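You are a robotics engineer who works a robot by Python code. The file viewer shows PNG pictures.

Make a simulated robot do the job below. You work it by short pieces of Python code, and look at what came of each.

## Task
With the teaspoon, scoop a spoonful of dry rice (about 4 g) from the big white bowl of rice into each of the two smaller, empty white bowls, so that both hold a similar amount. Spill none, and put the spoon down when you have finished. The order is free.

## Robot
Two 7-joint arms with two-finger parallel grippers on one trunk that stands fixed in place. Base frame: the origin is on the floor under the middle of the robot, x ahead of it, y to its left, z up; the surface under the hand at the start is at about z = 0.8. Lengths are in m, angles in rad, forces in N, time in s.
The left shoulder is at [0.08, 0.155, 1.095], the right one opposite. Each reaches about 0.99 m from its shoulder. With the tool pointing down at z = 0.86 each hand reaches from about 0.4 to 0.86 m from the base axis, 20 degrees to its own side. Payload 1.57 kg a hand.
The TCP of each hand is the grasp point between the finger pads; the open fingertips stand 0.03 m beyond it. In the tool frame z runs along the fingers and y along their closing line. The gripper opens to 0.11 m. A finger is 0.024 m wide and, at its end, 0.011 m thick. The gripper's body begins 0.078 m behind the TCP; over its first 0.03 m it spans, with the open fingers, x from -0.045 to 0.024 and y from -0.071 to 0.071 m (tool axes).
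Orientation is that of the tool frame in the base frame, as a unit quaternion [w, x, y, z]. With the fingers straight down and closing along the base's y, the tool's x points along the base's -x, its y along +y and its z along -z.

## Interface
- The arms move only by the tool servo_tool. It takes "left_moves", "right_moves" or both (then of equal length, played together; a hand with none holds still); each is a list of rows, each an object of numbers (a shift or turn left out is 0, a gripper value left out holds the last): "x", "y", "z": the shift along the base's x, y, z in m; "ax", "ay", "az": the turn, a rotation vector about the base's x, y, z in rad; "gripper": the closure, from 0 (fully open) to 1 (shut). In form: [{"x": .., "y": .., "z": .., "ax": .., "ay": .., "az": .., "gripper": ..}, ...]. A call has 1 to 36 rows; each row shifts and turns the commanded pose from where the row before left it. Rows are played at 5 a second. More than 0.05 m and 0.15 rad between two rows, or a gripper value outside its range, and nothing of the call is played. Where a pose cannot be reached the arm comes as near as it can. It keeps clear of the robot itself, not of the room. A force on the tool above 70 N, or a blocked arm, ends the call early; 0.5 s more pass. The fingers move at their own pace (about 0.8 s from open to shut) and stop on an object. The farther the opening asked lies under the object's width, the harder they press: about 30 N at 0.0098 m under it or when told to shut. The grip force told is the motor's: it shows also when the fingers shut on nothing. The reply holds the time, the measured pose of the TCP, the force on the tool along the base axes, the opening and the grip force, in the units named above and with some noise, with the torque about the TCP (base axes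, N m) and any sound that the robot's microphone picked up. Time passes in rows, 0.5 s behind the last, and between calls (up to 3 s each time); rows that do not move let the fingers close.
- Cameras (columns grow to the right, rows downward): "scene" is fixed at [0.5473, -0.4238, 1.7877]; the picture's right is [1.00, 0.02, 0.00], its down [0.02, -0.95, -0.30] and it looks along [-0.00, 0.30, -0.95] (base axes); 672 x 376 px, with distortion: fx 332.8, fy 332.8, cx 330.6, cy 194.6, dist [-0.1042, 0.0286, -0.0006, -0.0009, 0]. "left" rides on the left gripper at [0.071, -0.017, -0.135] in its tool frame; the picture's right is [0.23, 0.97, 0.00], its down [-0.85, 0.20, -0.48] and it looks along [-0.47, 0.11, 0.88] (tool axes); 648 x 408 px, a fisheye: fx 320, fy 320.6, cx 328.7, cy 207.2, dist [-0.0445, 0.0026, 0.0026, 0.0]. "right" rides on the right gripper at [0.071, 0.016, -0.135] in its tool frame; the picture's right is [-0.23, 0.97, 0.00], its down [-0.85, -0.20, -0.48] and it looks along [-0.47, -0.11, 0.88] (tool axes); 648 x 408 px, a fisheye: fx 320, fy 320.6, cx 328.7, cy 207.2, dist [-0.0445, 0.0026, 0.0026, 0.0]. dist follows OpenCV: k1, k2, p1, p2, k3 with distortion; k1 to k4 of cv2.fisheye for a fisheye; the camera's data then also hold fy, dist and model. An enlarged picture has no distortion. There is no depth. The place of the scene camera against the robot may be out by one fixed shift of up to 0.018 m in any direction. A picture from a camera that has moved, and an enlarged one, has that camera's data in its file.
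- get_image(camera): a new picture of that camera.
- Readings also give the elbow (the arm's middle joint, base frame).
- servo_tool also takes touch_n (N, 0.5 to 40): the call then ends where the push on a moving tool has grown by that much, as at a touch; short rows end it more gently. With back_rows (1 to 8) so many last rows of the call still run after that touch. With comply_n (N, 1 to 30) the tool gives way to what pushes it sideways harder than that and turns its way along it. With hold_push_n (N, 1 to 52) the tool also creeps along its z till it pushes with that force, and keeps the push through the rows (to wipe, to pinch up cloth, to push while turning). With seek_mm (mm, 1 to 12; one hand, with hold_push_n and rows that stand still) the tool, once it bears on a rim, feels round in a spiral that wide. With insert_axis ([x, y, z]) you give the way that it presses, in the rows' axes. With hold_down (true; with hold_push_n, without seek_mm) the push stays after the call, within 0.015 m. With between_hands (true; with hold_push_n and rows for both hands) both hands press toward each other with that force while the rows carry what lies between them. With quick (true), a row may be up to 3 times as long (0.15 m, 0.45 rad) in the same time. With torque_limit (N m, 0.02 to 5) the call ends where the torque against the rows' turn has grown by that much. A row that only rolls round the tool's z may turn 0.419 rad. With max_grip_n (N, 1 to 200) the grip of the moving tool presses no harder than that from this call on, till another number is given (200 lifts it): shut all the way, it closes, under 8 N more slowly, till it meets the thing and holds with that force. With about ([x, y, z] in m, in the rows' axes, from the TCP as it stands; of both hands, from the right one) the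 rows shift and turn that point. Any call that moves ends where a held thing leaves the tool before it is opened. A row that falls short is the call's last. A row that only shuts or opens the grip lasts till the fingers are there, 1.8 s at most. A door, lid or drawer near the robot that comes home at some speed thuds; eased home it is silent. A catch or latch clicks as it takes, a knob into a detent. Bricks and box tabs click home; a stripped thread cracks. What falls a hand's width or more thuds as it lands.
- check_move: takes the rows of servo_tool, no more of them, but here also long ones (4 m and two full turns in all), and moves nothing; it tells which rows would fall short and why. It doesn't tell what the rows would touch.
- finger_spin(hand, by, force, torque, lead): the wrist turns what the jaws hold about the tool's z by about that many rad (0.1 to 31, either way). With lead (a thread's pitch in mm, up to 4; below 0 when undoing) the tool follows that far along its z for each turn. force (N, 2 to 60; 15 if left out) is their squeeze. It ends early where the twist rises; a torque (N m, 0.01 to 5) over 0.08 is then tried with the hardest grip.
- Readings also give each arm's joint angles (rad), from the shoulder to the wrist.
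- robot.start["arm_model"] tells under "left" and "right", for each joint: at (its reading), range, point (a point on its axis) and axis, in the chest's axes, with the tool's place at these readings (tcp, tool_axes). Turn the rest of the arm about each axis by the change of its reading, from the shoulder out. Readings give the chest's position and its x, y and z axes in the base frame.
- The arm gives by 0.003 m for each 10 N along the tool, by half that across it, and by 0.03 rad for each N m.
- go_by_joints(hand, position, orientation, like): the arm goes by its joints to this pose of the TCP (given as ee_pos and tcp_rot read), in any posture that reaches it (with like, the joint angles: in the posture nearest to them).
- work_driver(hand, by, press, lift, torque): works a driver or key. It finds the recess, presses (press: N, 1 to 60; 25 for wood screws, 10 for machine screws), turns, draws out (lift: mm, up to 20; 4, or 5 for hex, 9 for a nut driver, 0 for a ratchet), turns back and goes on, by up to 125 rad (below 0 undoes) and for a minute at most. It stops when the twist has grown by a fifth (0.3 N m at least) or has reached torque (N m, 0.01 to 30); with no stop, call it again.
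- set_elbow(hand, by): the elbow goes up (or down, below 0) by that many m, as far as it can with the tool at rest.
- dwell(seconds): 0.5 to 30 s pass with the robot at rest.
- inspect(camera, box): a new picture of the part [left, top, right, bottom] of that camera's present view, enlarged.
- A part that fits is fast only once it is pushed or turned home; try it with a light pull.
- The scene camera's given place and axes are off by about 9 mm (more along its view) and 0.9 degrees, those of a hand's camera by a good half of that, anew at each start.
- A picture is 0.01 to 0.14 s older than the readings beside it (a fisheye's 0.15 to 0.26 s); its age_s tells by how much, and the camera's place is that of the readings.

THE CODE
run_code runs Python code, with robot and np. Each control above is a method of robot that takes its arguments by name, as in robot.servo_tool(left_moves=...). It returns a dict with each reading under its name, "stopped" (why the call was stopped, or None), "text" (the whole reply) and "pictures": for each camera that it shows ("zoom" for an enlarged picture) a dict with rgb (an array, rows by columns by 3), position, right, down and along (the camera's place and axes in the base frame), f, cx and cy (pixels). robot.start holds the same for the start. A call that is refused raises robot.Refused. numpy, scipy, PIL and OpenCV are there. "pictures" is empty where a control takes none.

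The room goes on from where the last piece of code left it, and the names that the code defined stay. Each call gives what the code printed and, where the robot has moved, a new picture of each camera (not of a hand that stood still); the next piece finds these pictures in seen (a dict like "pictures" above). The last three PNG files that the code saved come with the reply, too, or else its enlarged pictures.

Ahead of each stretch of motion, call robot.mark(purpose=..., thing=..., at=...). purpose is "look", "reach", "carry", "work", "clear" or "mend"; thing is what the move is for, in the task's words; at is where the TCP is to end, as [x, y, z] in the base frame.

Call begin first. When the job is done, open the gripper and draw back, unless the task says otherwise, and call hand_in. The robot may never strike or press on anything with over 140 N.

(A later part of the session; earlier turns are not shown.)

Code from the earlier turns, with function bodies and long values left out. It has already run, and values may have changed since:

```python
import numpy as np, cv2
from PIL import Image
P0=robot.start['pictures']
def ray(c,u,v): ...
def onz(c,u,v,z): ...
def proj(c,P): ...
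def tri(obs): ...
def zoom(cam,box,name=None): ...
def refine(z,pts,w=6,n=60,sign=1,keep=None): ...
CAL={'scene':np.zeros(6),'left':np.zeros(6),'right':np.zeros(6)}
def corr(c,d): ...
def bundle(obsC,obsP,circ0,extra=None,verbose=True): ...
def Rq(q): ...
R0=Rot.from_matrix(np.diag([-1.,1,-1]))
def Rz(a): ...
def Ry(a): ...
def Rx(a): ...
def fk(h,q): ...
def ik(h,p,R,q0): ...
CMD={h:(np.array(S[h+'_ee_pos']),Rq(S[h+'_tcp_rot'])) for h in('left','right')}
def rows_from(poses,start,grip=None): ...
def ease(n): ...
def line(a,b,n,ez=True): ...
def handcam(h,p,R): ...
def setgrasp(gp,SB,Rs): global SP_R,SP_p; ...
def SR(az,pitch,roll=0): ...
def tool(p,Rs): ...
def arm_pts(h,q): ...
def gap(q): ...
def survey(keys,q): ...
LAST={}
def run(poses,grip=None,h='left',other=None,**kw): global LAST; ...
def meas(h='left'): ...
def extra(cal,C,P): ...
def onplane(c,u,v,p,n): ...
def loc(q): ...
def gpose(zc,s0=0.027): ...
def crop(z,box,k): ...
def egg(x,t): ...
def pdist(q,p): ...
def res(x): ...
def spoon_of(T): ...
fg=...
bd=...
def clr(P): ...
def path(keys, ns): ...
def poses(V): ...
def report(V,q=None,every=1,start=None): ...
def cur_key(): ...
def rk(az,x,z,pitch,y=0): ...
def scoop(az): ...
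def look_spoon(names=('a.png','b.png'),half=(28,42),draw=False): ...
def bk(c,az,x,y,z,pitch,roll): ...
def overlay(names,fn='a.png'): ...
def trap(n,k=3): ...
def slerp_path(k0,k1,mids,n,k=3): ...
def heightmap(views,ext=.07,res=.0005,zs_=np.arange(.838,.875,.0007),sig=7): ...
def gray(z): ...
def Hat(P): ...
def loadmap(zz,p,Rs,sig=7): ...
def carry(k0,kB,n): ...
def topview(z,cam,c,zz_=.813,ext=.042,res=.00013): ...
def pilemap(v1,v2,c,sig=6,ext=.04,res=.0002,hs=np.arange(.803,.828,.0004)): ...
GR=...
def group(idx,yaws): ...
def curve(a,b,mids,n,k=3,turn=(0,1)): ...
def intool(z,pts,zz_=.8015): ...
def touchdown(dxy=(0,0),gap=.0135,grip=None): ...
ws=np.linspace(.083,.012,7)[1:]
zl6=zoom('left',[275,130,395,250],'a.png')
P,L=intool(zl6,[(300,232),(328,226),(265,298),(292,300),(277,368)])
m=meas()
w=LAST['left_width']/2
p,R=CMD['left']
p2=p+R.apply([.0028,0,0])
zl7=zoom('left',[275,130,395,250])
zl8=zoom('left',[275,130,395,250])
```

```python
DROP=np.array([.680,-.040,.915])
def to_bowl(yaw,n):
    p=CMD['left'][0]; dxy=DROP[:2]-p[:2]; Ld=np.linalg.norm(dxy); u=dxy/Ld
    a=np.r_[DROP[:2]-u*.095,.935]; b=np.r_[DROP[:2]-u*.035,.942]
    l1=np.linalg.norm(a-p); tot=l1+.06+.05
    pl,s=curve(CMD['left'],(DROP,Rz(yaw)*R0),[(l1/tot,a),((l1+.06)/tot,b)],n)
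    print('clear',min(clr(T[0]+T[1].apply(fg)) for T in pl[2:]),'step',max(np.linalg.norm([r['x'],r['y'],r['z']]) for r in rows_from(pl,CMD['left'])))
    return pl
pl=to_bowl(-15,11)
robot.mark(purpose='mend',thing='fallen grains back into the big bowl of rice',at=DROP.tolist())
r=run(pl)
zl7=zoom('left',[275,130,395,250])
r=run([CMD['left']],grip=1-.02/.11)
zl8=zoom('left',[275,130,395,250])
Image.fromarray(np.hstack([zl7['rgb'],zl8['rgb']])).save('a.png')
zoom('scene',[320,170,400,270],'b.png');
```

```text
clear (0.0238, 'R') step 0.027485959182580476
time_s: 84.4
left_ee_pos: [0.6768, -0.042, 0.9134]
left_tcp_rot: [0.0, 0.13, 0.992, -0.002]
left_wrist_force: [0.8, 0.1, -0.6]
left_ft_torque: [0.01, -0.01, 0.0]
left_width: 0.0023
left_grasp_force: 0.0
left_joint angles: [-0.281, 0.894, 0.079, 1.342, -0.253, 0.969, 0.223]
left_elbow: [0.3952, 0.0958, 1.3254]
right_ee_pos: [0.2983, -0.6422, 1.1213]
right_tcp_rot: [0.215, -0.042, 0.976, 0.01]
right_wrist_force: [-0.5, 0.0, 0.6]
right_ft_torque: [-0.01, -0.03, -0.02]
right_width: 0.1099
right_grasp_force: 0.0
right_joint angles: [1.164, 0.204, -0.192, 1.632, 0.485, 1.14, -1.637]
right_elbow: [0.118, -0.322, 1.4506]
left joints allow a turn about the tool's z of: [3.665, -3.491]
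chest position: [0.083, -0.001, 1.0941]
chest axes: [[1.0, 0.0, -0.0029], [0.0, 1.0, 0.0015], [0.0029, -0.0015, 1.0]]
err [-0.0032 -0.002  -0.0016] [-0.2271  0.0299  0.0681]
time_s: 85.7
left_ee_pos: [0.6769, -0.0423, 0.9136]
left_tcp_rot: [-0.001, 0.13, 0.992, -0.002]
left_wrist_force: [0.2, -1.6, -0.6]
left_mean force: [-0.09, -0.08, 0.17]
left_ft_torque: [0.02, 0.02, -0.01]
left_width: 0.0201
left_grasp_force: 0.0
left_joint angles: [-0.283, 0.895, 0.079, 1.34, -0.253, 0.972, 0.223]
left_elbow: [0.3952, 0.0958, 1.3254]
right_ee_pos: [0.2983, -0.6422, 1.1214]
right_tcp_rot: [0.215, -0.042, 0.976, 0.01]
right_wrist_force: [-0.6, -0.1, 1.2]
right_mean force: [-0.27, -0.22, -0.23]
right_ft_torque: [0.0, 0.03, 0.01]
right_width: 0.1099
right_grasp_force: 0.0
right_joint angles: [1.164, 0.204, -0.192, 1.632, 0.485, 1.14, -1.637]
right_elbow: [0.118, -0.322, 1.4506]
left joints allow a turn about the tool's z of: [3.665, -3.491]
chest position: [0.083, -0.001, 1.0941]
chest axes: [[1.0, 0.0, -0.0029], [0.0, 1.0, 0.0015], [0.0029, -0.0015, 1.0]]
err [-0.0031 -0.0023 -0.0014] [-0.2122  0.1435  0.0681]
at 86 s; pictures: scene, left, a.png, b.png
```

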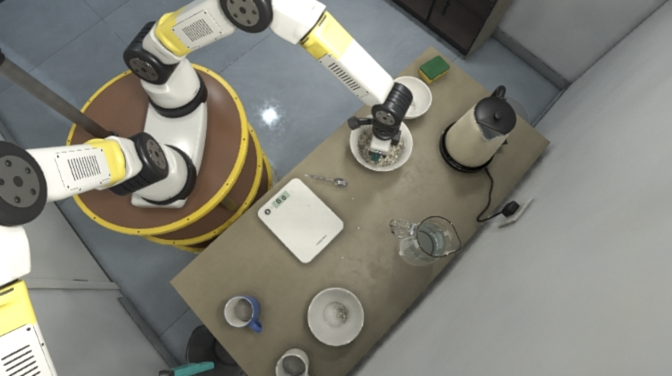

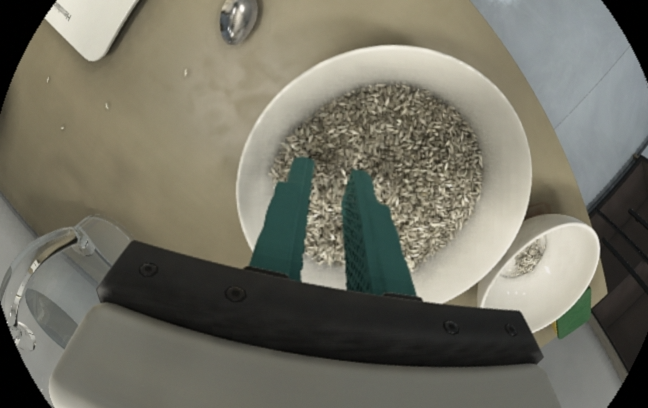

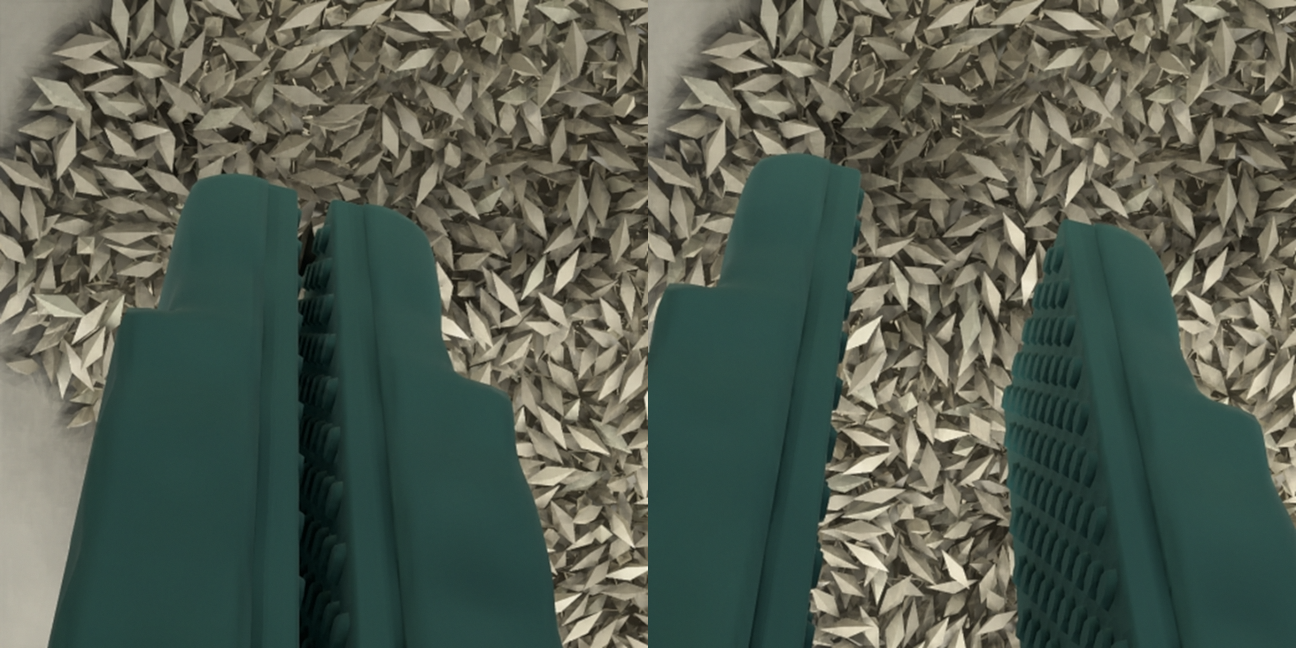

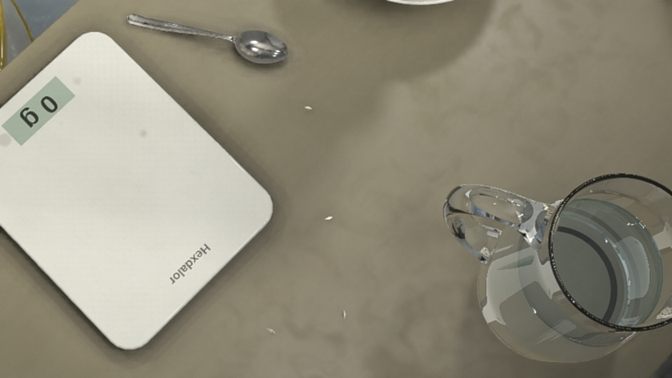

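```python
def from_bowl(cen,yaw,wopen,n):
    p=CMD['left'][0]; T=(np.r_[cen[:2],.845],Rz(yaw)*R0); dxy=T[0][:2]-p[:2]; Ld=np.linalg.norm(dxy); u=dxy/Ld
    a=np.r_[p[:2]+u*.025,.942]; b=np.r_[p[:2]+u*.11,.935]; c=np.r_[T[0][:2]-u*.008,.872]
    ls=np.cumsum([.045,.085,np.linalg.norm(c-b),.04]); ls/=ls[-1]
    pl,s=curve(CMD['left'],T,[(ls[0],a),(ls[1],b),(ls[2],c)],n)
    w0=LAST['left_width']; ws=w0+(wopen-w0)*np.clip((s-ls[0])/(ls[2]-ls[0]),0,1)
    cl=[]
    for T_,w in zip(pl[:-2],ws):
        f=fg.copy(); f[:,1]+=np.sign(f[:,1])*(w/2-.0035); f=np.vstack([f,[[x,y*w/2,.03] for x in(-.012,.012) for y in(-1,1)]]); cl.append(clr(T_[0]+T_[1].apply(f)))
    print('clear',min(cl),'step',max(np.linalg.norm([r['x'],r['y'],r['z']]) for r in rows_from(pl,CMD['left'])))
    return pl,1-ws/.11,min(cl)[0]
cen=(GR[0]+GR[6])/2+[.002,.001,0]
pl,gr,c_=from_bowl(cen,5,.108,13); assert c_>.012
robot.mark(purpose='mend',thing='fallen grains of rice on the table',at=pl[-1][0].tolist())
r=run(pl,grip=gr)
zl5=zoom('left',[200,90,460,260],'a.png')
m=meas(); print(proj(corr(zl5,CAL['left']),GR[[0,6]]), m[1].inv().apply(GR[[0,6]]-m[0]))
```

```text
clear (0.0217, 'R') step 0.028095745599208723
time_s: 88.6
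left_ee_pos: [0.6182, -0.2039, 0.8422]
left_tcp_rot: [0.0, -0.043, 0.999, 0.0]
left_wrist_force: [0.3, -0.1, 0.6]
left_ft_torque: [0.02, 0.01, 0.01]
left_width: 0.1074
left_grasp_force: 0.1
left_joint angles: [-0.586, 1.079, -0.009, 1.262, -0.164, 0.892, 0.778]
left_elbow: [0.3855, -0.0204, 1.2748]
right_ee_pos: [0.2983, -0.6422, 1.1214]
right_tcp_rot: [0.215, -0.042, 0.976, 0.01]
right_wrist_force: [-0.2, -0.3, 0.2]
right_ft_torque: [-0.01, 0.02, -0.03]
right_width: 0.1099
right_grasp_force: 0.0
right_joint angles: [1.164, 0.202, -0.192, 1.634, 0.485, 1.138, -1.637]
right_elbow: [0.118, -0.322, 1.4506]
left joints allow a turn about the tool's z of: [4.189, -2.793]
chest position: [0.0829, -0.0015, 1.0942]
chest axes: [[1.0, 0.0, -0.0028], [0.0, 1.0, 0.002], [0.0028, -0.002, 1.0]]
err [-0.0038 -0.0001 -0.0028] [-0.      0.     -0.0707]
[[489.9302 368.4823]
 [146.0837 313.9115]] [[ 0.0021  0.0452  0.0407]
 [-0.0056 -0.0474  0.0407]]
at 89 s; pictures: scene, left, a.png
```

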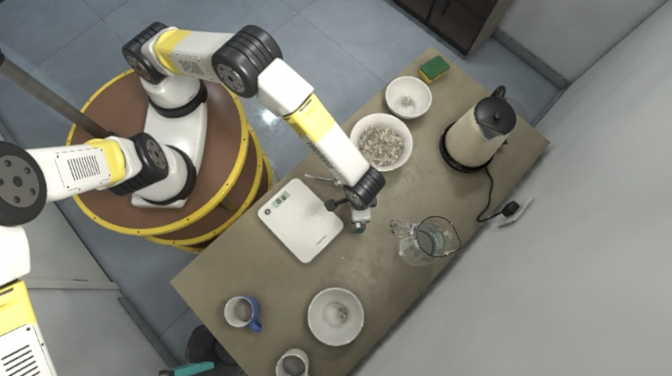

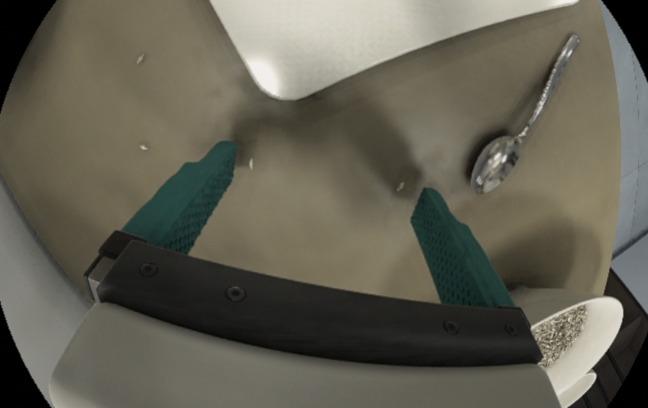

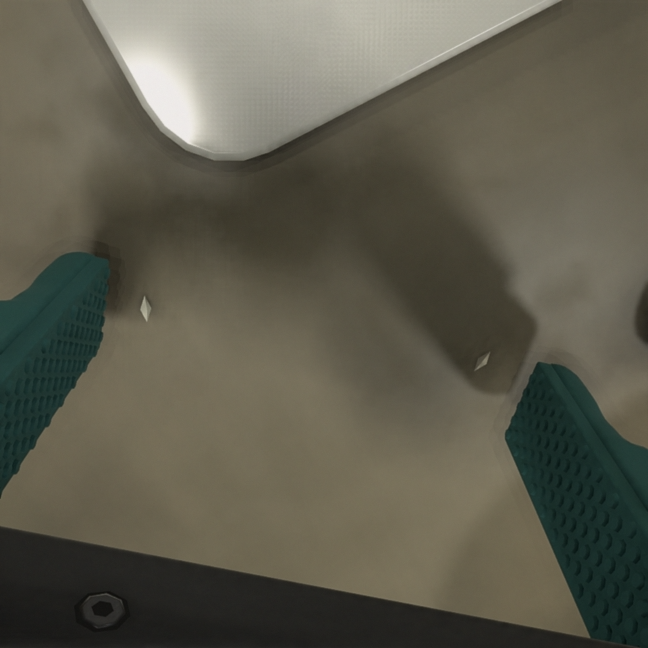

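```python
P,L=intool(zl5,[(482,361),(146,308)]); print(L)
d=m[1].apply(np.r_[L[:,:2].mean(0),0])[:2]
r=touchdown(dxy=d,gap=.0123)
def pinch(w0):
    n=int(np.ceil((w0-.009)/.014)); ws=np.r_[np.linspace(w0,.009,n+1)[1:],.0056,.0023,.0023]
    r=run([CMD['left']]*len(ws),grip=1-ws/.11); print('GRIP',r['left_grasp_force'])
pinch(.107)
zl7=zoom('left',[275,130,395,250],'a.png')
```

```text
[[ 0.0037  0.0424  0.0407]
 [-0.0039 -0.0476  0.0407]]
time_s: 91.0
left_ee_pos: [0.6205, -0.2076, 0.8296]
left_tcp_rot: [0.0, -0.043, 0.999, 0.0]
left_wrist_force: [-0.5, 1.0, -0.1]
left_ft_torque: [-0.01, -0.01, 0.01]
left_width: 0.1074
left_grasp_force: 0.0
left_joint angles: [-0.586, 1.107, -0.01, 1.248, -0.164, 0.878, 0.778]
left_elbow: [0.3882, -0.022, 1.2677]
right_ee_pos: [0.2983, -0.6422, 1.1214]
right_tcp_rot: [0.215, -0.042, 0.976, 0.01]
right_wrist_force: [-0.3, -0.4, 0.6]
right_ft_torque: [-0.03, 0.01, 0.01]
right_width: 0.1099
right_grasp_force: 0.0
right_joint angles: [1.164, 0.202, -0.192, 1.632, 0.485, 1.138, -1.637]
right_elbow: [0.118, -0.322, 1.4506]
left joints allow a turn about the tool's z of: [4.189, -2.793]
chest position: [0.0828, -0.0015, 1.0942]
chest axes: [[1.0, 0.0, -0.0028], [0.0, 1.0, 0.0019], [0.0028, -0.0019, 1.0]]
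stopped in row 9 (left hand): the force on the tool changed by as much as was asked; the commanded pose now lies on the row's line, as far along as the tool got
err [-0.0019 -0.0012  0.0016] [-0.      0.     -0.0707]
time_s: 94.5
left_ee_pos: [0.6202, -0.2066, 0.8295]
left_tcp_rot: [0.0, -0.043, 0.999, 0.0]
left_wrist_force: [-0.7, -0.3, 0.4]
left_mean force: [0.01, -0.05, 0.01]
left_ft_torque: [0.01, 0.03, -0.01]
left_width: 0.0032
left_grasp_force: 0.2
left_joint angles: [-0.586, 1.105, -0.01, 1.25, -0.164, 0.878, 0.778]
left_elbow: [0.3882, -0.022, 1.2677]
right_ee_pos: [0.2983, -0.6422, 1.1214]
right_tcp_rot: [0.215, -0.042, 0.976, 0.01]
right_wrist_force: [0.5, 0.0, 1.2]
right_mean force: [-0.11, 0.14, 0.03]
right_ft_torque: [-0.03, 0.02, -0.01]
right_width: 0.1099
right_grasp_force: 0.0
right_joint angles: [1.164, 0.202, -0.192, 1.632, 0.485, 1.138, -1.637]
right_elbow: [0.118, -0.322, 1.4506]
left joints allow a turn about the tool's z of: [4.189, -2.793]
chest position: [0.0828, -0.0015, 1.0942]
chest axes: [[1.0, 0.0, -0.0028], [0.0, 1.0, 0.0019], [0.0028, -0.0019, 1.0]]
err [-0.0022 -0.0002 -0.0029] [-0.      0.     -0.0707]
GRIP 0.2
at 95 s; pictures: scene, left, a.png
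```

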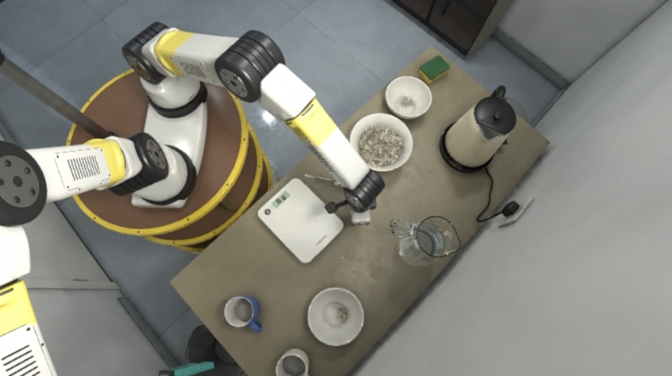

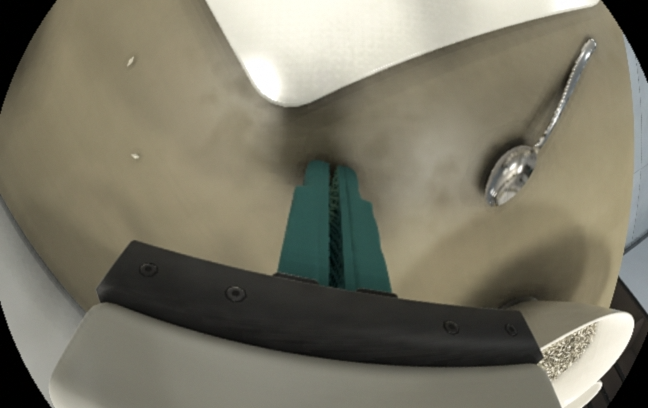

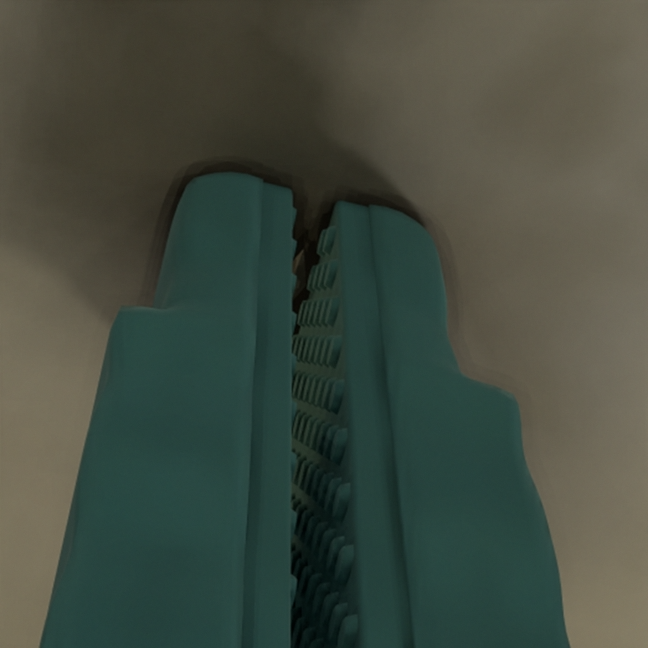

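```python
r=robot.inspect(camera='left',box=[275,130,395,250]); print(r['text']); print(r.get('left_width'))
```

```text
5.21 times; it has an f, cx and cy of its own
None
at 95 s; pictures: 165_zoom.png
```

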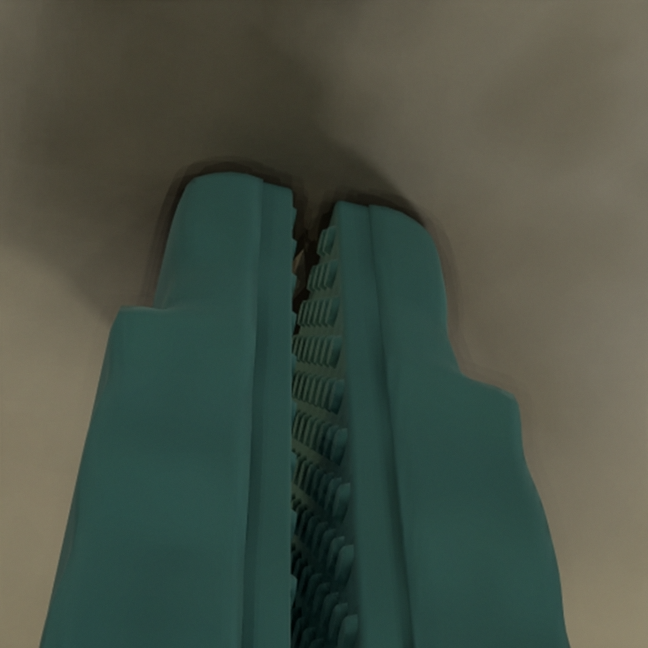

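```python
r=run([CMD['left']],grip=1-.0022/.11)
zl7=zoom('left',[275,130,395,250],'a.png')
```

```text
time_s: 94.8
left_ee_pos: [0.6203, -0.2066, 0.8295]
left_tcp_rot: [0.0, -0.043, 0.999, 0.0]
left_wrist_force: [0.6, 0.0, 0.8]
left_mean force: [0.25, 0.25, -0.09]
left_ft_torque: [-0.01, -0.01, 0.01]
left_width: 0.0032
left_grasp_force: 0.0
left_joint angles: [-0.586, 1.105, -0.01, 1.25, -0.164, 0.878, 0.778]
left_elbow: [0.3882, -0.022, 1.2677]
right_ee_pos: [0.2983, -0.6422, 1.1214]
right_tcp_rot: [0.215, -0.042, 0.976, 0.01]
right_wrist_force: [-0.5, -0.5, -0.1]
right_mean force: [-0.25, 0.12, -0.3]
right_ft_torque: [0.0, 0.0, -0.01]
right_width: 0.1099
right_grasp_force: 0.1
right_joint angles: [1.164, 0.202, -0.192, 1.634, 0.483, 1.138, -1.637]
right_elbow: [0.118, -0.322, 1.4506]
left joints allow a turn about the tool's z of: [4.189, -2.793]
chest position: [0.0828, -0.0015, 1.0942]
chest axes: [[1.0, 0.0, -0.0028], [0.0, 1.0, 0.0019], [0.0028, -0.0019, 1.0]]
err [-0.0021 -0.0002 -0.0029] [-0.      0.     -0.0707]
at 95 s; pictures: scene, a.png
```

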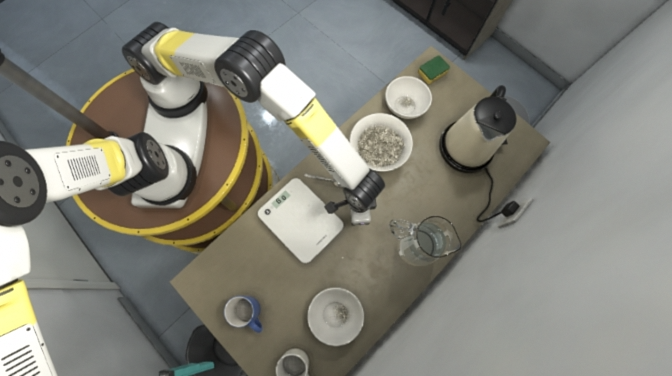

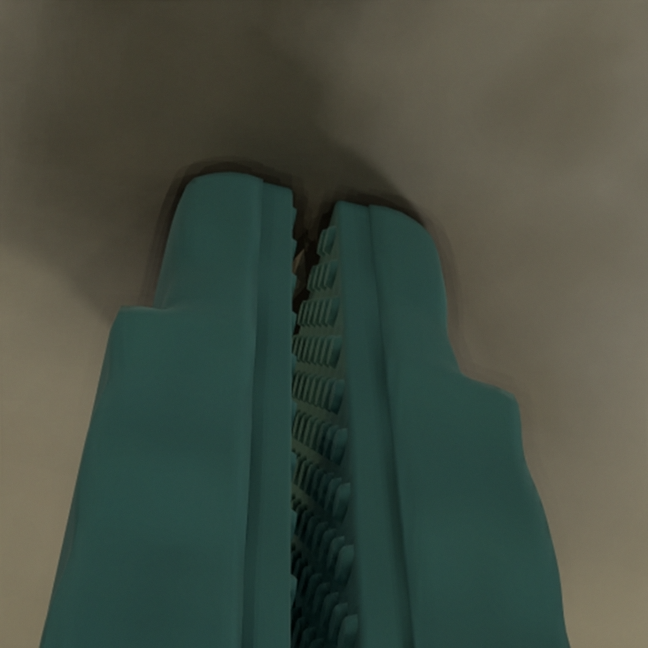

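```python
r=run([CMD['left']],grip=1-.008/.11)
zl7=zoom('left',[275,130,395,250])
r=run([CMD['left']],grip=1-.0022/.11)
zl8=zoom('left',[275,130,395,250])
Image.fromarray(np.hstack([zl7['rgb'],zl8['rgb']])).save('a.png')
```

```text
time_s: 95.6
left_ee_pos: [0.6202, -0.2065, 0.8296]
left_tcp_rot: [0.0, -0.043, 0.999, 0.001]
left_wrist_force: [-0.6, -1.1, 0.3]
left_mean force: [0.07, -0.14, -0.08]
left_ft_torque: [-0.01, 0.02, 0.01]
left_width: 0.0084
left_grasp_force: 0.1
left_joint angles: [-0.586, 1.107, -0.01, 1.248, -0.164, 0.88, 0.778]
left_elbow: [0.3882, -0.022, 1.2677]
right_ee_pos: [0.2983, -0.6422, 1.1214]
right_tcp_rot: [0.215, -0.042, 0.976, 0.01]
right_wrist_force: [0.9, -0.3, -0.3]
right_mean force: [-0.15, 0.18, 0.03]
right_ft_torque: [-0.05, 0.01, 0.02]
right_width: 0.1099
right_grasp_force: 0.1
right_joint angles: [1.164, 0.202, -0.192, 1.632, 0.483, 1.138, -1.637]
right_elbow: [0.118, -0.322, 1.4506]
left joints allow a turn about the tool's z of: [4.189, -2.793]
chest position: [0.0828, -0.0015, 1.0942]
chest axes: [[1.0, 0.0, -0.0028], [0.0, 1.0, 0.002], [0.0028, -0.002, 1.0]]
err [-0.0022 -0.0001 -0.0028] [ 0.1145  0.005  -0.0707]
time_s: 96.8
left_ee_pos: [0.6206, -0.2071, 0.8297]
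left_tcp_rot: [0.003, -0.043, 0.999, -0.002]
left_wrist_force: [0.7, -0.8, -0.3]
left_mean force: [0.15, 0.0, -0.22]
left_ft_torque: [0.02, 0.02, 0.02]
left_width: 0.0027
left_grasp_force: 0.0
left_joint angles: [-0.586, 1.103, -0.01, 1.255, -0.164, 0.869, 0.78]
left_elbow: [0.3848, -0.0234, 1.2679]
right_ee_pos: [0.2983, -0.6422, 1.1214]
right_tcp_rot: [0.215, -0.042, 0.976, 0.01]
right_wrist_force: [-0.1, 0.4, 0.0]
right_mean force: [0.0, -0.01, -0.06]
right_ft_torque: [-0.01, 0.02, 0.0]
right_width: 0.1099
right_grasp_force: 0.0
right_joint angles: [1.164, 0.202, -0.192, 1.632, 0.483, 1.138, -1.637]
right_elbow: [0.118, -0.322, 1.4506]
left joints allow a turn about the tool's z of: [4.189, -2.793]
chest position: [0.0828, -0.0015, 1.0942]
chest axes: [[1.0, 0.0, -0.0028], [0.0, 1.0, 0.0019], [0.0028, -0.0019, 1.0]]
err [-0.0018 -0.0007 -0.0027] [-0.214  -0.3535 -0.0707]
at 97 s; pictures: scene, a.png
```

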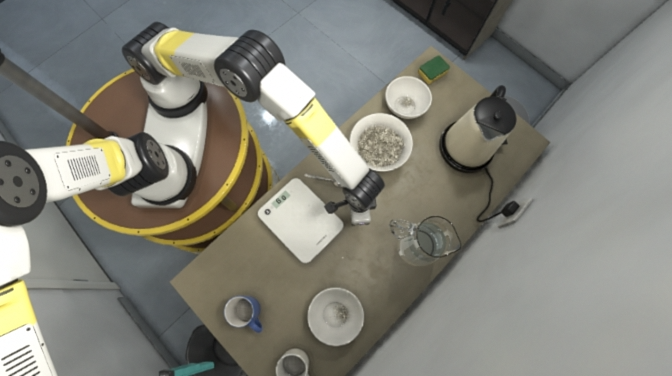

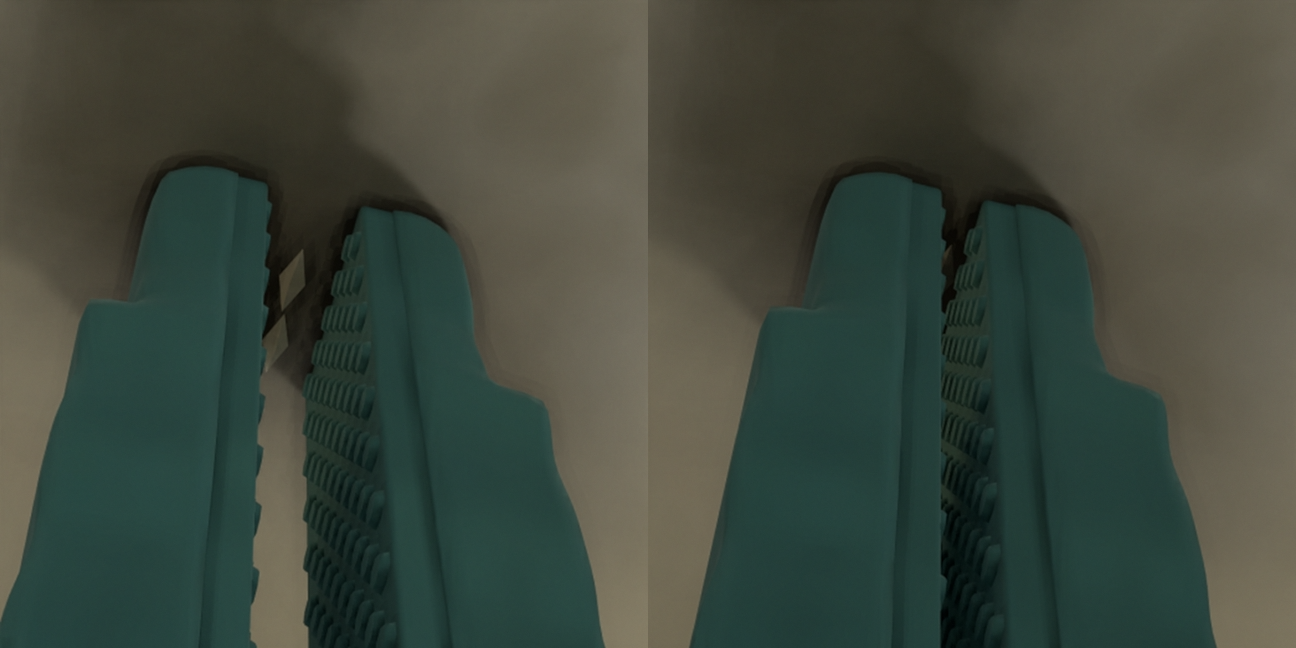

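```python
p2,R=CMD['left']
r=run([(p2+[0,0,s],R) for s in(.003,.010,.020)])
zl8=zoom('left',[275,130,395,250],'a.png')
```

```text
time_s: 97.9
left_ee_pos: [0.6191, -0.207, 0.8512]
left_tcp_rot: [0.003, -0.043, 0.999, -0.002]
left_wrist_force: [-0.2, 0.1, -0.5]
left_ft_torque: [0.03, 0.01, 0.02]
left_width: 0.0027
left_grasp_force: 0.0
left_joint angles: [-0.59, 1.072, -0.009, 1.255, -0.161, 0.899, 0.778]
left_elbow: [0.3814, -0.0185, 1.2791]
right_ee_pos: [0.2983, -0.6422, 1.1214]
right_tcp_rot: [0.215, -0.042, 0.976, 0.01]
right_wrist_force: [0.2, 0.6, 0.5]
right_ft_torque: [0.01, -0.03, 0.02]
right_width: 0.1099
right_grasp_force: 0.0
right_joint angles: [1.164, 0.202, -0.192, 1.632, 0.483, 1.138, -1.637]
right_elbow: [0.118, -0.322, 1.4506]
left joints allow a turn about the tool's z of: [4.189, -2.793]
chest position: [0.0828, -0.0015, 1.0942]
chest axes: [[1.0, 0.0, -0.0028], [0.0, 1.0, 0.0019], [0.0028, -0.0019, 1.0]]
err [-0.0033 -0.0006 -0.0012] [-0.214  -0.3535 -0.0707]
at 98 s; pictures: scene, left, a.png
```

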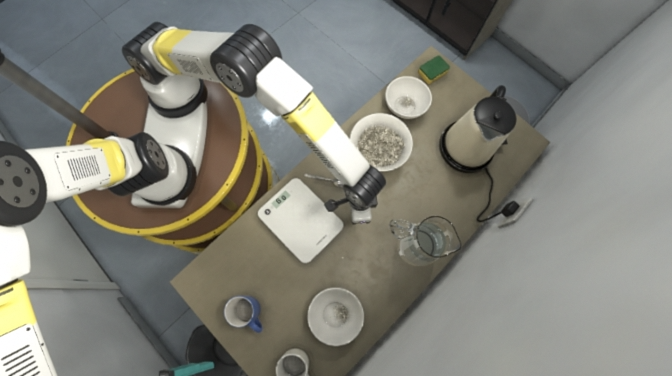

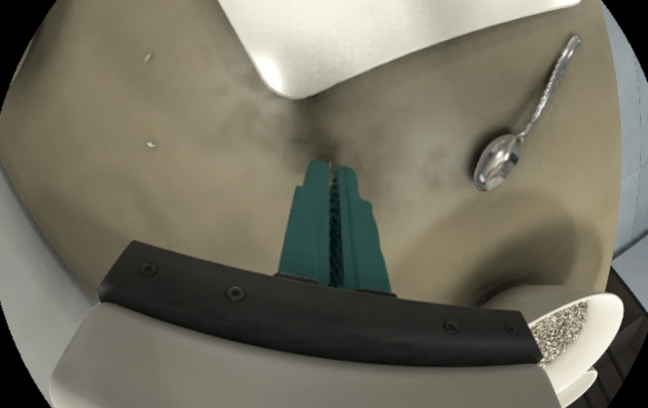

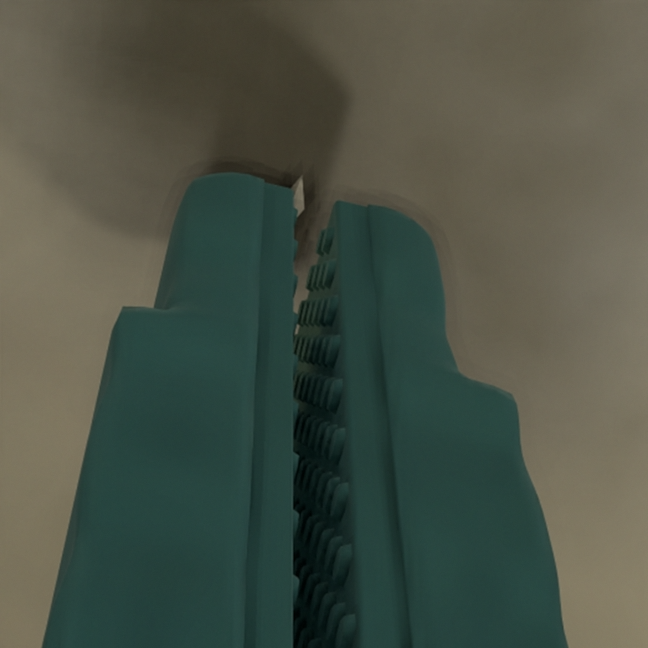

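```python
p,R=CMD['left']
r=run([(p+[0,0,-s],R) for s in(.003,.008,.014,.018,.020)],grip=1-.012/.11,touch_n=3.0)
if r['stopped']: CMD['left']=(p+[0,0,-.020],R)
zl7=zoom('left',[275,130,395,250])
r=run([CMD['left']],grip=1-.0015/.11)
zl8=zoom('left',[275,130,395,250])
Image.fromarray(np.hstack([zl7['rgb'],zl8['rgb']])).save('a.png')
```

```text
time_s: 99.2
left_ee_pos: [0.62, -0.2081, 0.83]
left_tcp_rot: [0.003, -0.043, 0.999, -0.001]
left_wrist_force: [0.0, -1.2, -0.7]
left_ft_torque: [-0.02, 0.0, 0.02]
left_width: 0.0122
left_grasp_force: 0.1
left_joint angles: [-0.586, 1.105, -0.012, 1.25, -0.162, 0.873, 0.778]
left_elbow: [0.3867, -0.0213, 1.2676]
right_ee_pos: [0.2983, -0.6422, 1.1214]
right_tcp_rot: [0.215, -0.042, 0.976, 0.01]
right_wrist_force: [-0.3, 0.2, -0.4]
right_ft_torque: [0.01, 0.0, 0.02]
right_width: 0.1099
right_grasp_force: 0.0
right_joint angles: [1.164, 0.202, -0.192, 1.634, 0.485, 1.138, -1.637]
right_elbow: [0.118, -0.322, 1.4506]
left joints allow a turn about the tool's z of: [4.189, -2.793]
chest position: [0.0829, -0.0015, 1.0942]
chest axes: [[1.0, 0.0, -0.0028], [0.0, 1.0, 0.002], [0.0028, -0.002, 1.0]]
err [-0.0024 -0.0017 -0.0024] [-0.0995 -0.3485 -0.0707]
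time_s: 100.5
left_ee_pos: [0.621, -0.2074, 0.8305]
left_tcp_rot: [0.002, -0.043, 0.999, 0.0]
left_wrist_force: [-0.6, 0.2, 7.5]
left_mean force: [-0.08, -0.06, 1.81]
left_ft_torque: [0.03, -0.02, 0.02]
left_width: 0.0002
left_grasp_force: 23.6
left_joint angles: [-0.588, 1.105, -0.012, 1.248, -0.162, 0.878, 0.778]
left_elbow: [0.3867, -0.0213, 1.2676]
right_ee_pos: [0.2983, -0.6422, 1.1214]
right_tcp_rot: [0.215, -0.042, 0.976, 0.01]
right_wrist_force: [0.3, -0.6, 0.0]
right_mean force: [0.02, -0.04, -0.21]
right_ft_torque: [0.0, 0.01, -0.01]
right_width: 0.1099
right_grasp_force: 0.1
right_joint angles: [1.162, 0.202, -0.192, 1.632, 0.483, 1.138, -1.635]
right_elbow: [0.118, -0.322, 1.4506]
left joints allow a turn about the tool's z of: [4.189, -2.793]
chest position: [0.0827, -0.0015, 1.0942]
chest axes: [[1.0, 0.0, -0.0027], [0.0, 1.0, 0.0019], [0.0027, -0.0019, 1.0]]
err [-0.0014 -0.001  -0.0019] [ 0.01   -0.229  -0.0707]
at 101 s; pictures: scene, left, a.png
```

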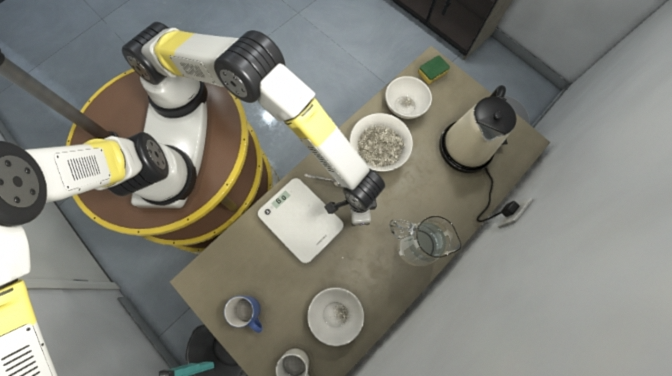

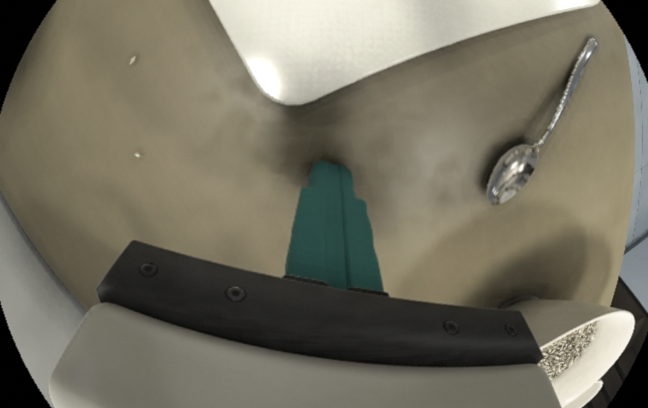

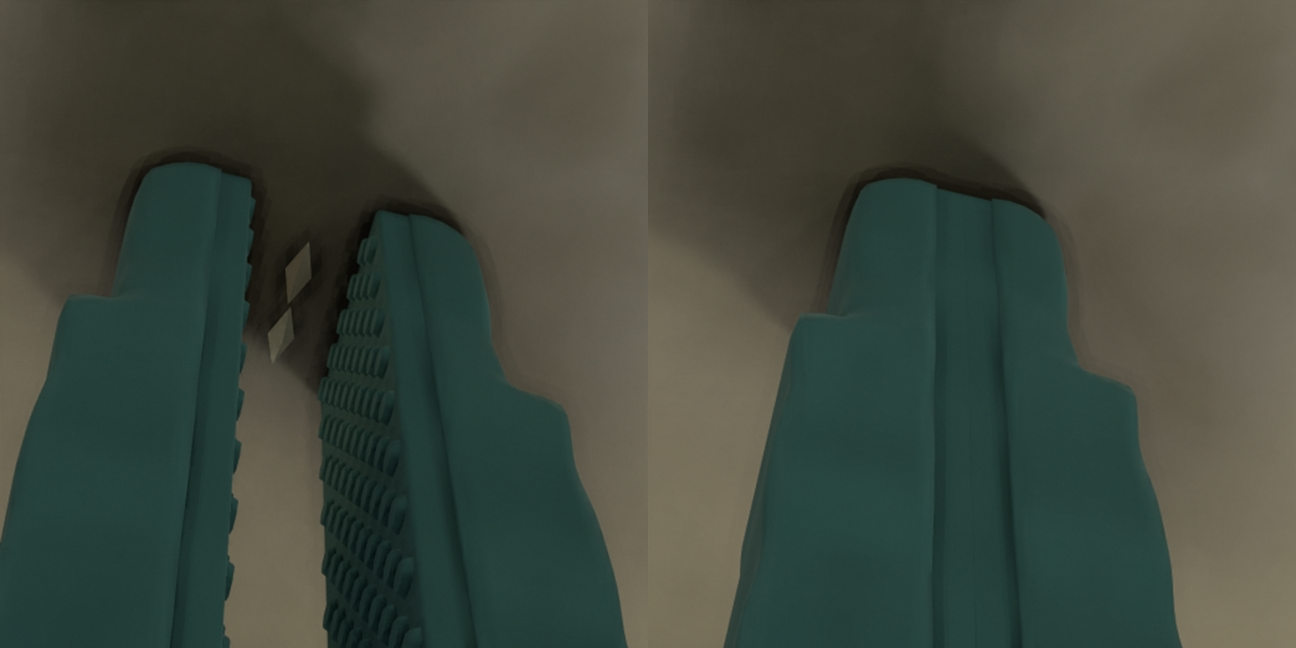

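```python
p2,R=CMD['left']
r=run([(p2+[0,0,s],R) for s in(.004,.014,.028,.035)])
zl8=zoom('left',[265,100,405,240],'a.png'); zoom('scene',[320,170,400,270],'b.png');
```

```text
time_s: 105.6
left_ee_pos: [0.6215, -0.2066, 0.8662]
left_tcp_rot: [0.003, -0.043, 0.999, -0.001]
left_wrist_force: [0.3, -0.6, -0.5]
left_ft_torque: [0.05, 0.02, -0.01]
left_width: 0.0002
left_grasp_force: 23.3
left_joint angles: [-0.592, 1.052, -0.01, 1.243, -0.157, 0.932, 0.773]
left_elbow: [0.379, -0.016, 1.2881]
right_ee_pos: [0.2983, -0.6422, 1.1214]
right_tcp_rot: [0.215, -0.042, 0.976, 0.01]
right_wrist_force: [0.8, 0.9, 0.2]
right_ft_torque: [0.01, -0.04, 0.01]
right_width: 0.1099
right_grasp_force: 0.0
right_joint angles: [1.164, 0.202, -0.192, 1.632, 0.483, 1.138, -1.637]
right_elbow: [0.118, -0.322, 1.4506]
left joints allow a turn about the tool's z of: [4.189, -2.793]
chest position: [0.0828, -0.0015, 1.0942]
chest axes: [[1.0, 0.0, -0.0027], [0.0, 1.0, 0.0019], [0.0027, -0.0019, 1.0]]
err [-0.0009 -0.0002 -0.0012] [-0.0995 -0.3485 -0.0707]
at 106 s; pictures: scene, left, a.png, b.png
```

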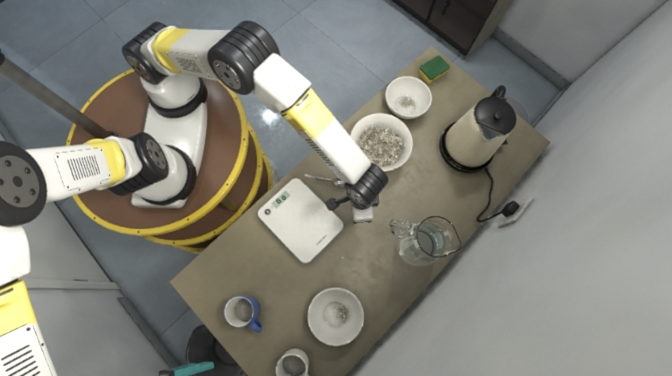

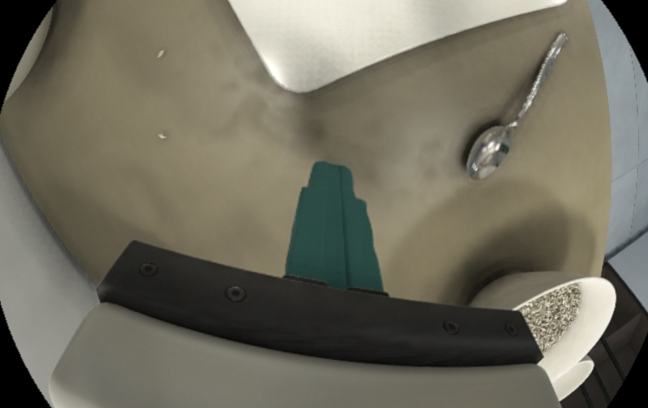

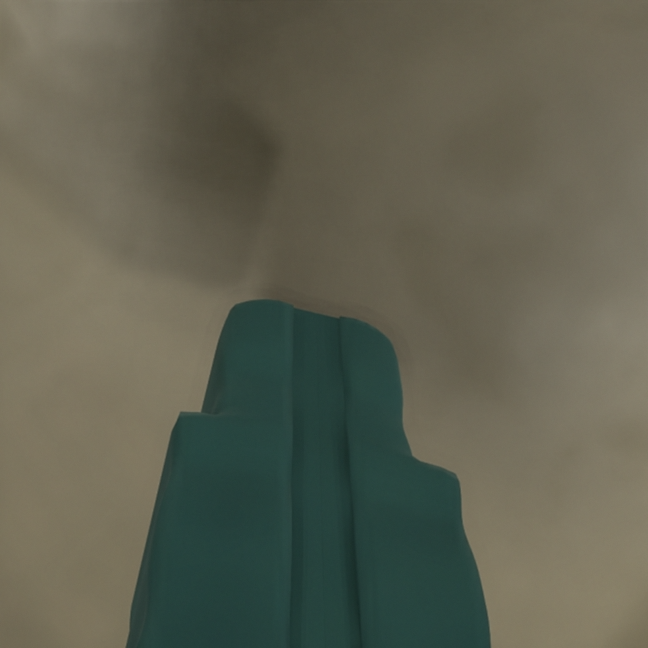

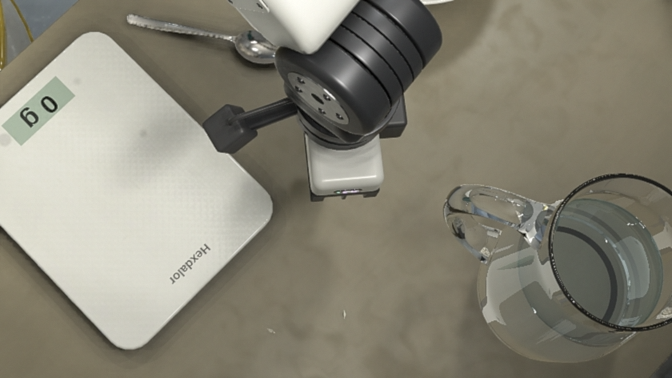

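```python
DROP=np.array([.682,-.036,.905])
pl=to_bowl(-35,12)
robot.mark(purpose='mend',thing='fallen grains back into the big bowl of rice',at=DROP.tolist())
r=run(pl)
zl7=zoom('left',[255,110,415,270]); sb1=zoom('scene',[352,120,410,172])
r=run([CMD['left']],grip=1-.02/.11)
zl8=zoom('left',[255,110,415,270])
Image.fromarray(np.hstack([zl7['rgb'],zl8['rgb']])).save('a.png')
zoom('scene',[320,170,400,270],'b.png');
```

```text
clear (0.0236, 'R') step 0.024554668155204847
time_s: 108.3
left_ee_pos: [0.6799, -0.0361, 0.9026]
left_tcp_rot: [-0.001, 0.302, 0.953, -0.002]
left_wrist_force: [0.1, 0.5, -0.9]
left_ft_torque: [0.02, 0.0, 0.0]
left_width: 0.0002
left_grasp_force: 23.7
left_joint angles: [-0.234, 0.915, 0.138, 1.339, -0.312, 0.965, -0.103]
left_elbow: [0.4036, 0.1052, 1.3158]
right_ee_pos: [0.2984, -0.6423, 1.1213]
right_tcp_rot: [0.215, -0.042, 0.976, 0.01]
right_wrist_force: [0.7, -0.6, -0.3]
right_ft_torque: [0.03, 0.02, 0.04]
right_width: 0.1099
right_grasp_force: 0.1
right_joint angles: [1.164, 0.204, -0.192, 1.63, 0.485, 1.14, -1.637]
right_elbow: [0.118, -0.322, 1.4506]
left joints allow a turn about the tool's z of: [3.316, -3.84]
chest position: [0.0831, -0.001, 1.0941]
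chest axes: [[1.0, 0.0, -0.003], [0.0, 1.0, 0.0014], [0.003, -0.0014, 1.0]]
err [-0.0021 -0.0001 -0.0024] [-0.1842  0.1783 -0.1662]
time_s: 109.1
left_ee_pos: [0.6798, -0.0358, 0.9031]
left_tcp_rot: [-0.001, 0.302, 0.953, -0.001]
left_wrist_force: [-0.5, 0.0, -0.4]
left_mean force: [0.27, 0.02, 0.31]
left_ft_torque: [0.03, -0.01, 0.0]
left_width: 0.0203
left_grasp_force: 0.1
left_joint angles: [-0.236, 0.915, 0.138, 1.337, -0.312, 0.969, -0.103]
left_elbow: [0.401, 0.1062, 1.3159]
right_ee_pos: [0.2983, -0.6422, 1.1214]
right_tcp_rot: [0.215, -0.042, 0.976, 0.01]
right_wrist_force: [-0.7, -0.2, 0.7]
right_mean force: [-0.07, -0.13, -0.12]
right_ft_torque: [0.0, -0.01, 0.0]
right_width: 0.1099
right_grasp_force: 0.1
right_joint angles: [1.164, 0.204, -0.192, 1.632, 0.485, 1.14, -1.637]
right_elbow: [0.118, -0.322, 1.4506]
left joints allow a turn about the tool's z of: [3.316, -3.84]
chest position: [0.083, -0.001, 1.0941]
chest axes: [[1.0, 0.0, -0.0029], [0.0, 1.0, 0.0014], [0.0029, -0.0014, 1.0]]
err [-0.0022  0.0002 -0.0019] [-0.0749  0.1438 -0.1662]
at 109 s; pictures: scene, left, a.png, b.png
```

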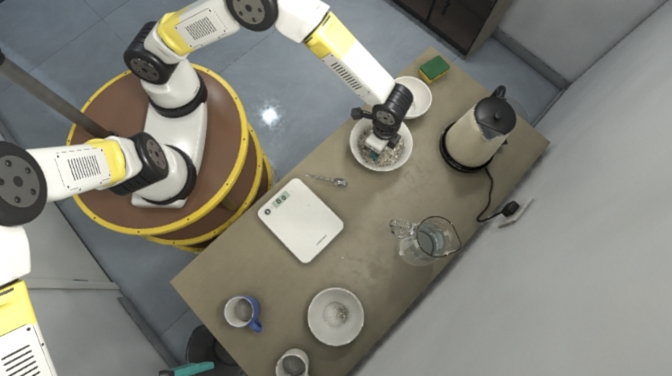

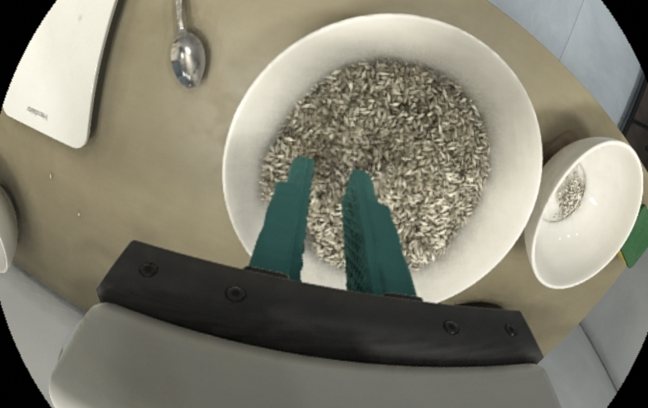

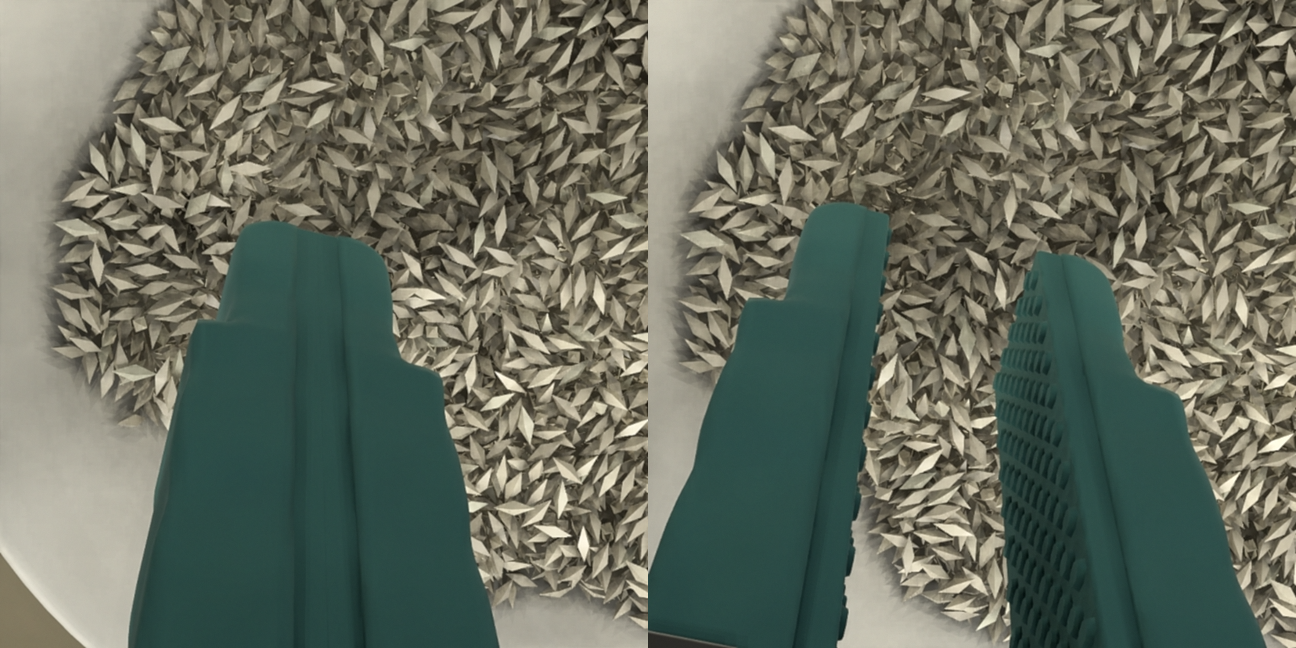

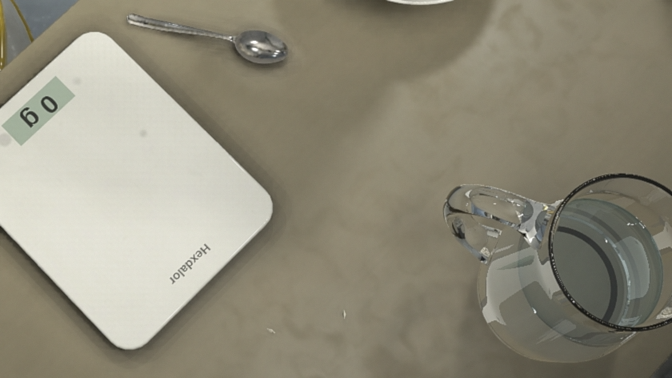

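```python
zj=zoom('scene',[380,205,440,255],'a.png'); cj=corr(zj,CAL['scene'])
cs=corr(P0['scene'],CAL['scene'])
JH=np.array([onz(cs,u,v,z) for u,v in[(390,222),(394,219),(392,230),(400,236)] for z in(.86,.9,.93,.96)]); print(JH)
cen=(GR[7]+GR[8])/2+[.0015,0,0]
p=CMD['left'][0]; T=(np.r_[cen[:2],.845],Rz(-68)*R0)
pl,s=curve(CMD['left'],T,[(.11,[.674,-.055,.940]),(.30,[.640,-.125,.942]),(.62,[.607,-.245,.915]),(.88,[.608,-.325,.872])],15,turn=(.1,.95))
ws=.02+(.078-.02)*np.clip((s-.25)/.55,0,1)
for T_,w in zip(pl,ws):
    f=fg.copy(); f[:,1]+=np.sign(f[:,1])*(w/2-.0035); Pq=T_[0]+T_[1].apply(np.vstack([f,bd]))
    print(T_[0].round(3),clr(T_[0]+T_[1].apply(f)),np.linalg.norm(Pq[:,None]-JH[None],axis=2).min().round(3))
print(robot.check_move(left_moves=rows_from(pl,CMD['left']))['text'], max(np.linalg.norm([r['x'],r['y'],r['z']]) for r in rows_from(pl,CMD['left'])))
```

```text
[[ 0.7142 -0.243   0.86  ]
 [ 0.7072 -0.2509  0.9   ]
 [ 0.7019 -0.2569  0.93  ]
 [ 0.6966 -0.2628  0.96  ]
 [ 0.7261 -0.2342  0.86  ]
 [ 0.7185 -0.2425  0.9   ]
 [ 0.7129 -0.2487  0.93  ]
 [ 0.7073 -0.255   0.96  ]
 [ 0.719  -0.2661  0.86  ]
 [ 0.7118 -0.273   0.9   ]
 [ 0.7064 -0.2783  0.93  ]
 [ 0.701  -0.2835  0.96  ]
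 [ 0.7412 -0.2833  0.86  ]
 [ 0.733  -0.2895  0.9   ]
 [ 0.7269 -0.2941  0.93  ]
 [ 0.7208 -0.2988  0.96  ]]
[ 0.681 -0.038  0.913] (0.0225, 'R') 0.14
[ 0.678 -0.045  0.931] (0.0273, 'R') 0.139
[ 0.671 -0.062  0.941] (0.0255, 'R') 0.13
[ 0.655 -0.092  0.942] (0.0285, 'R') 0.115
[ 0.64  -0.124  0.942] (0.0289, 'R') 0.105
[ 0.629 -0.155  0.94 ] (0.0463, 'R') 0.097
[ 0.618 -0.186  0.933] (0.0709, 'R') 0.082
[ 0.61  -0.217  0.924] (0.0846, 'jug') 0.062
[ 0.607 -0.245  0.915] (0.069, 'jug') 0.038
[ 0.607 -0.275  0.904] (0.0539, 'jug') 0.024
[ 0.607 -0.303  0.89 ] (0.0423, 'jug') 0.027
[ 0.608 -0.323  0.875] (0.0402, 'jug') 0.032
[ 0.609 -0.331  0.86 ] (0.0303, 'table') 0.036
[ 0.611 -0.334  0.85 ] (0.0196, 'table') 0.034
[ 0.611 -0.334  0.845] (0.015, 'table') 0.034
every row is in reach 0.03586997873510547
at 109 s; pictures: scene, a.png
```

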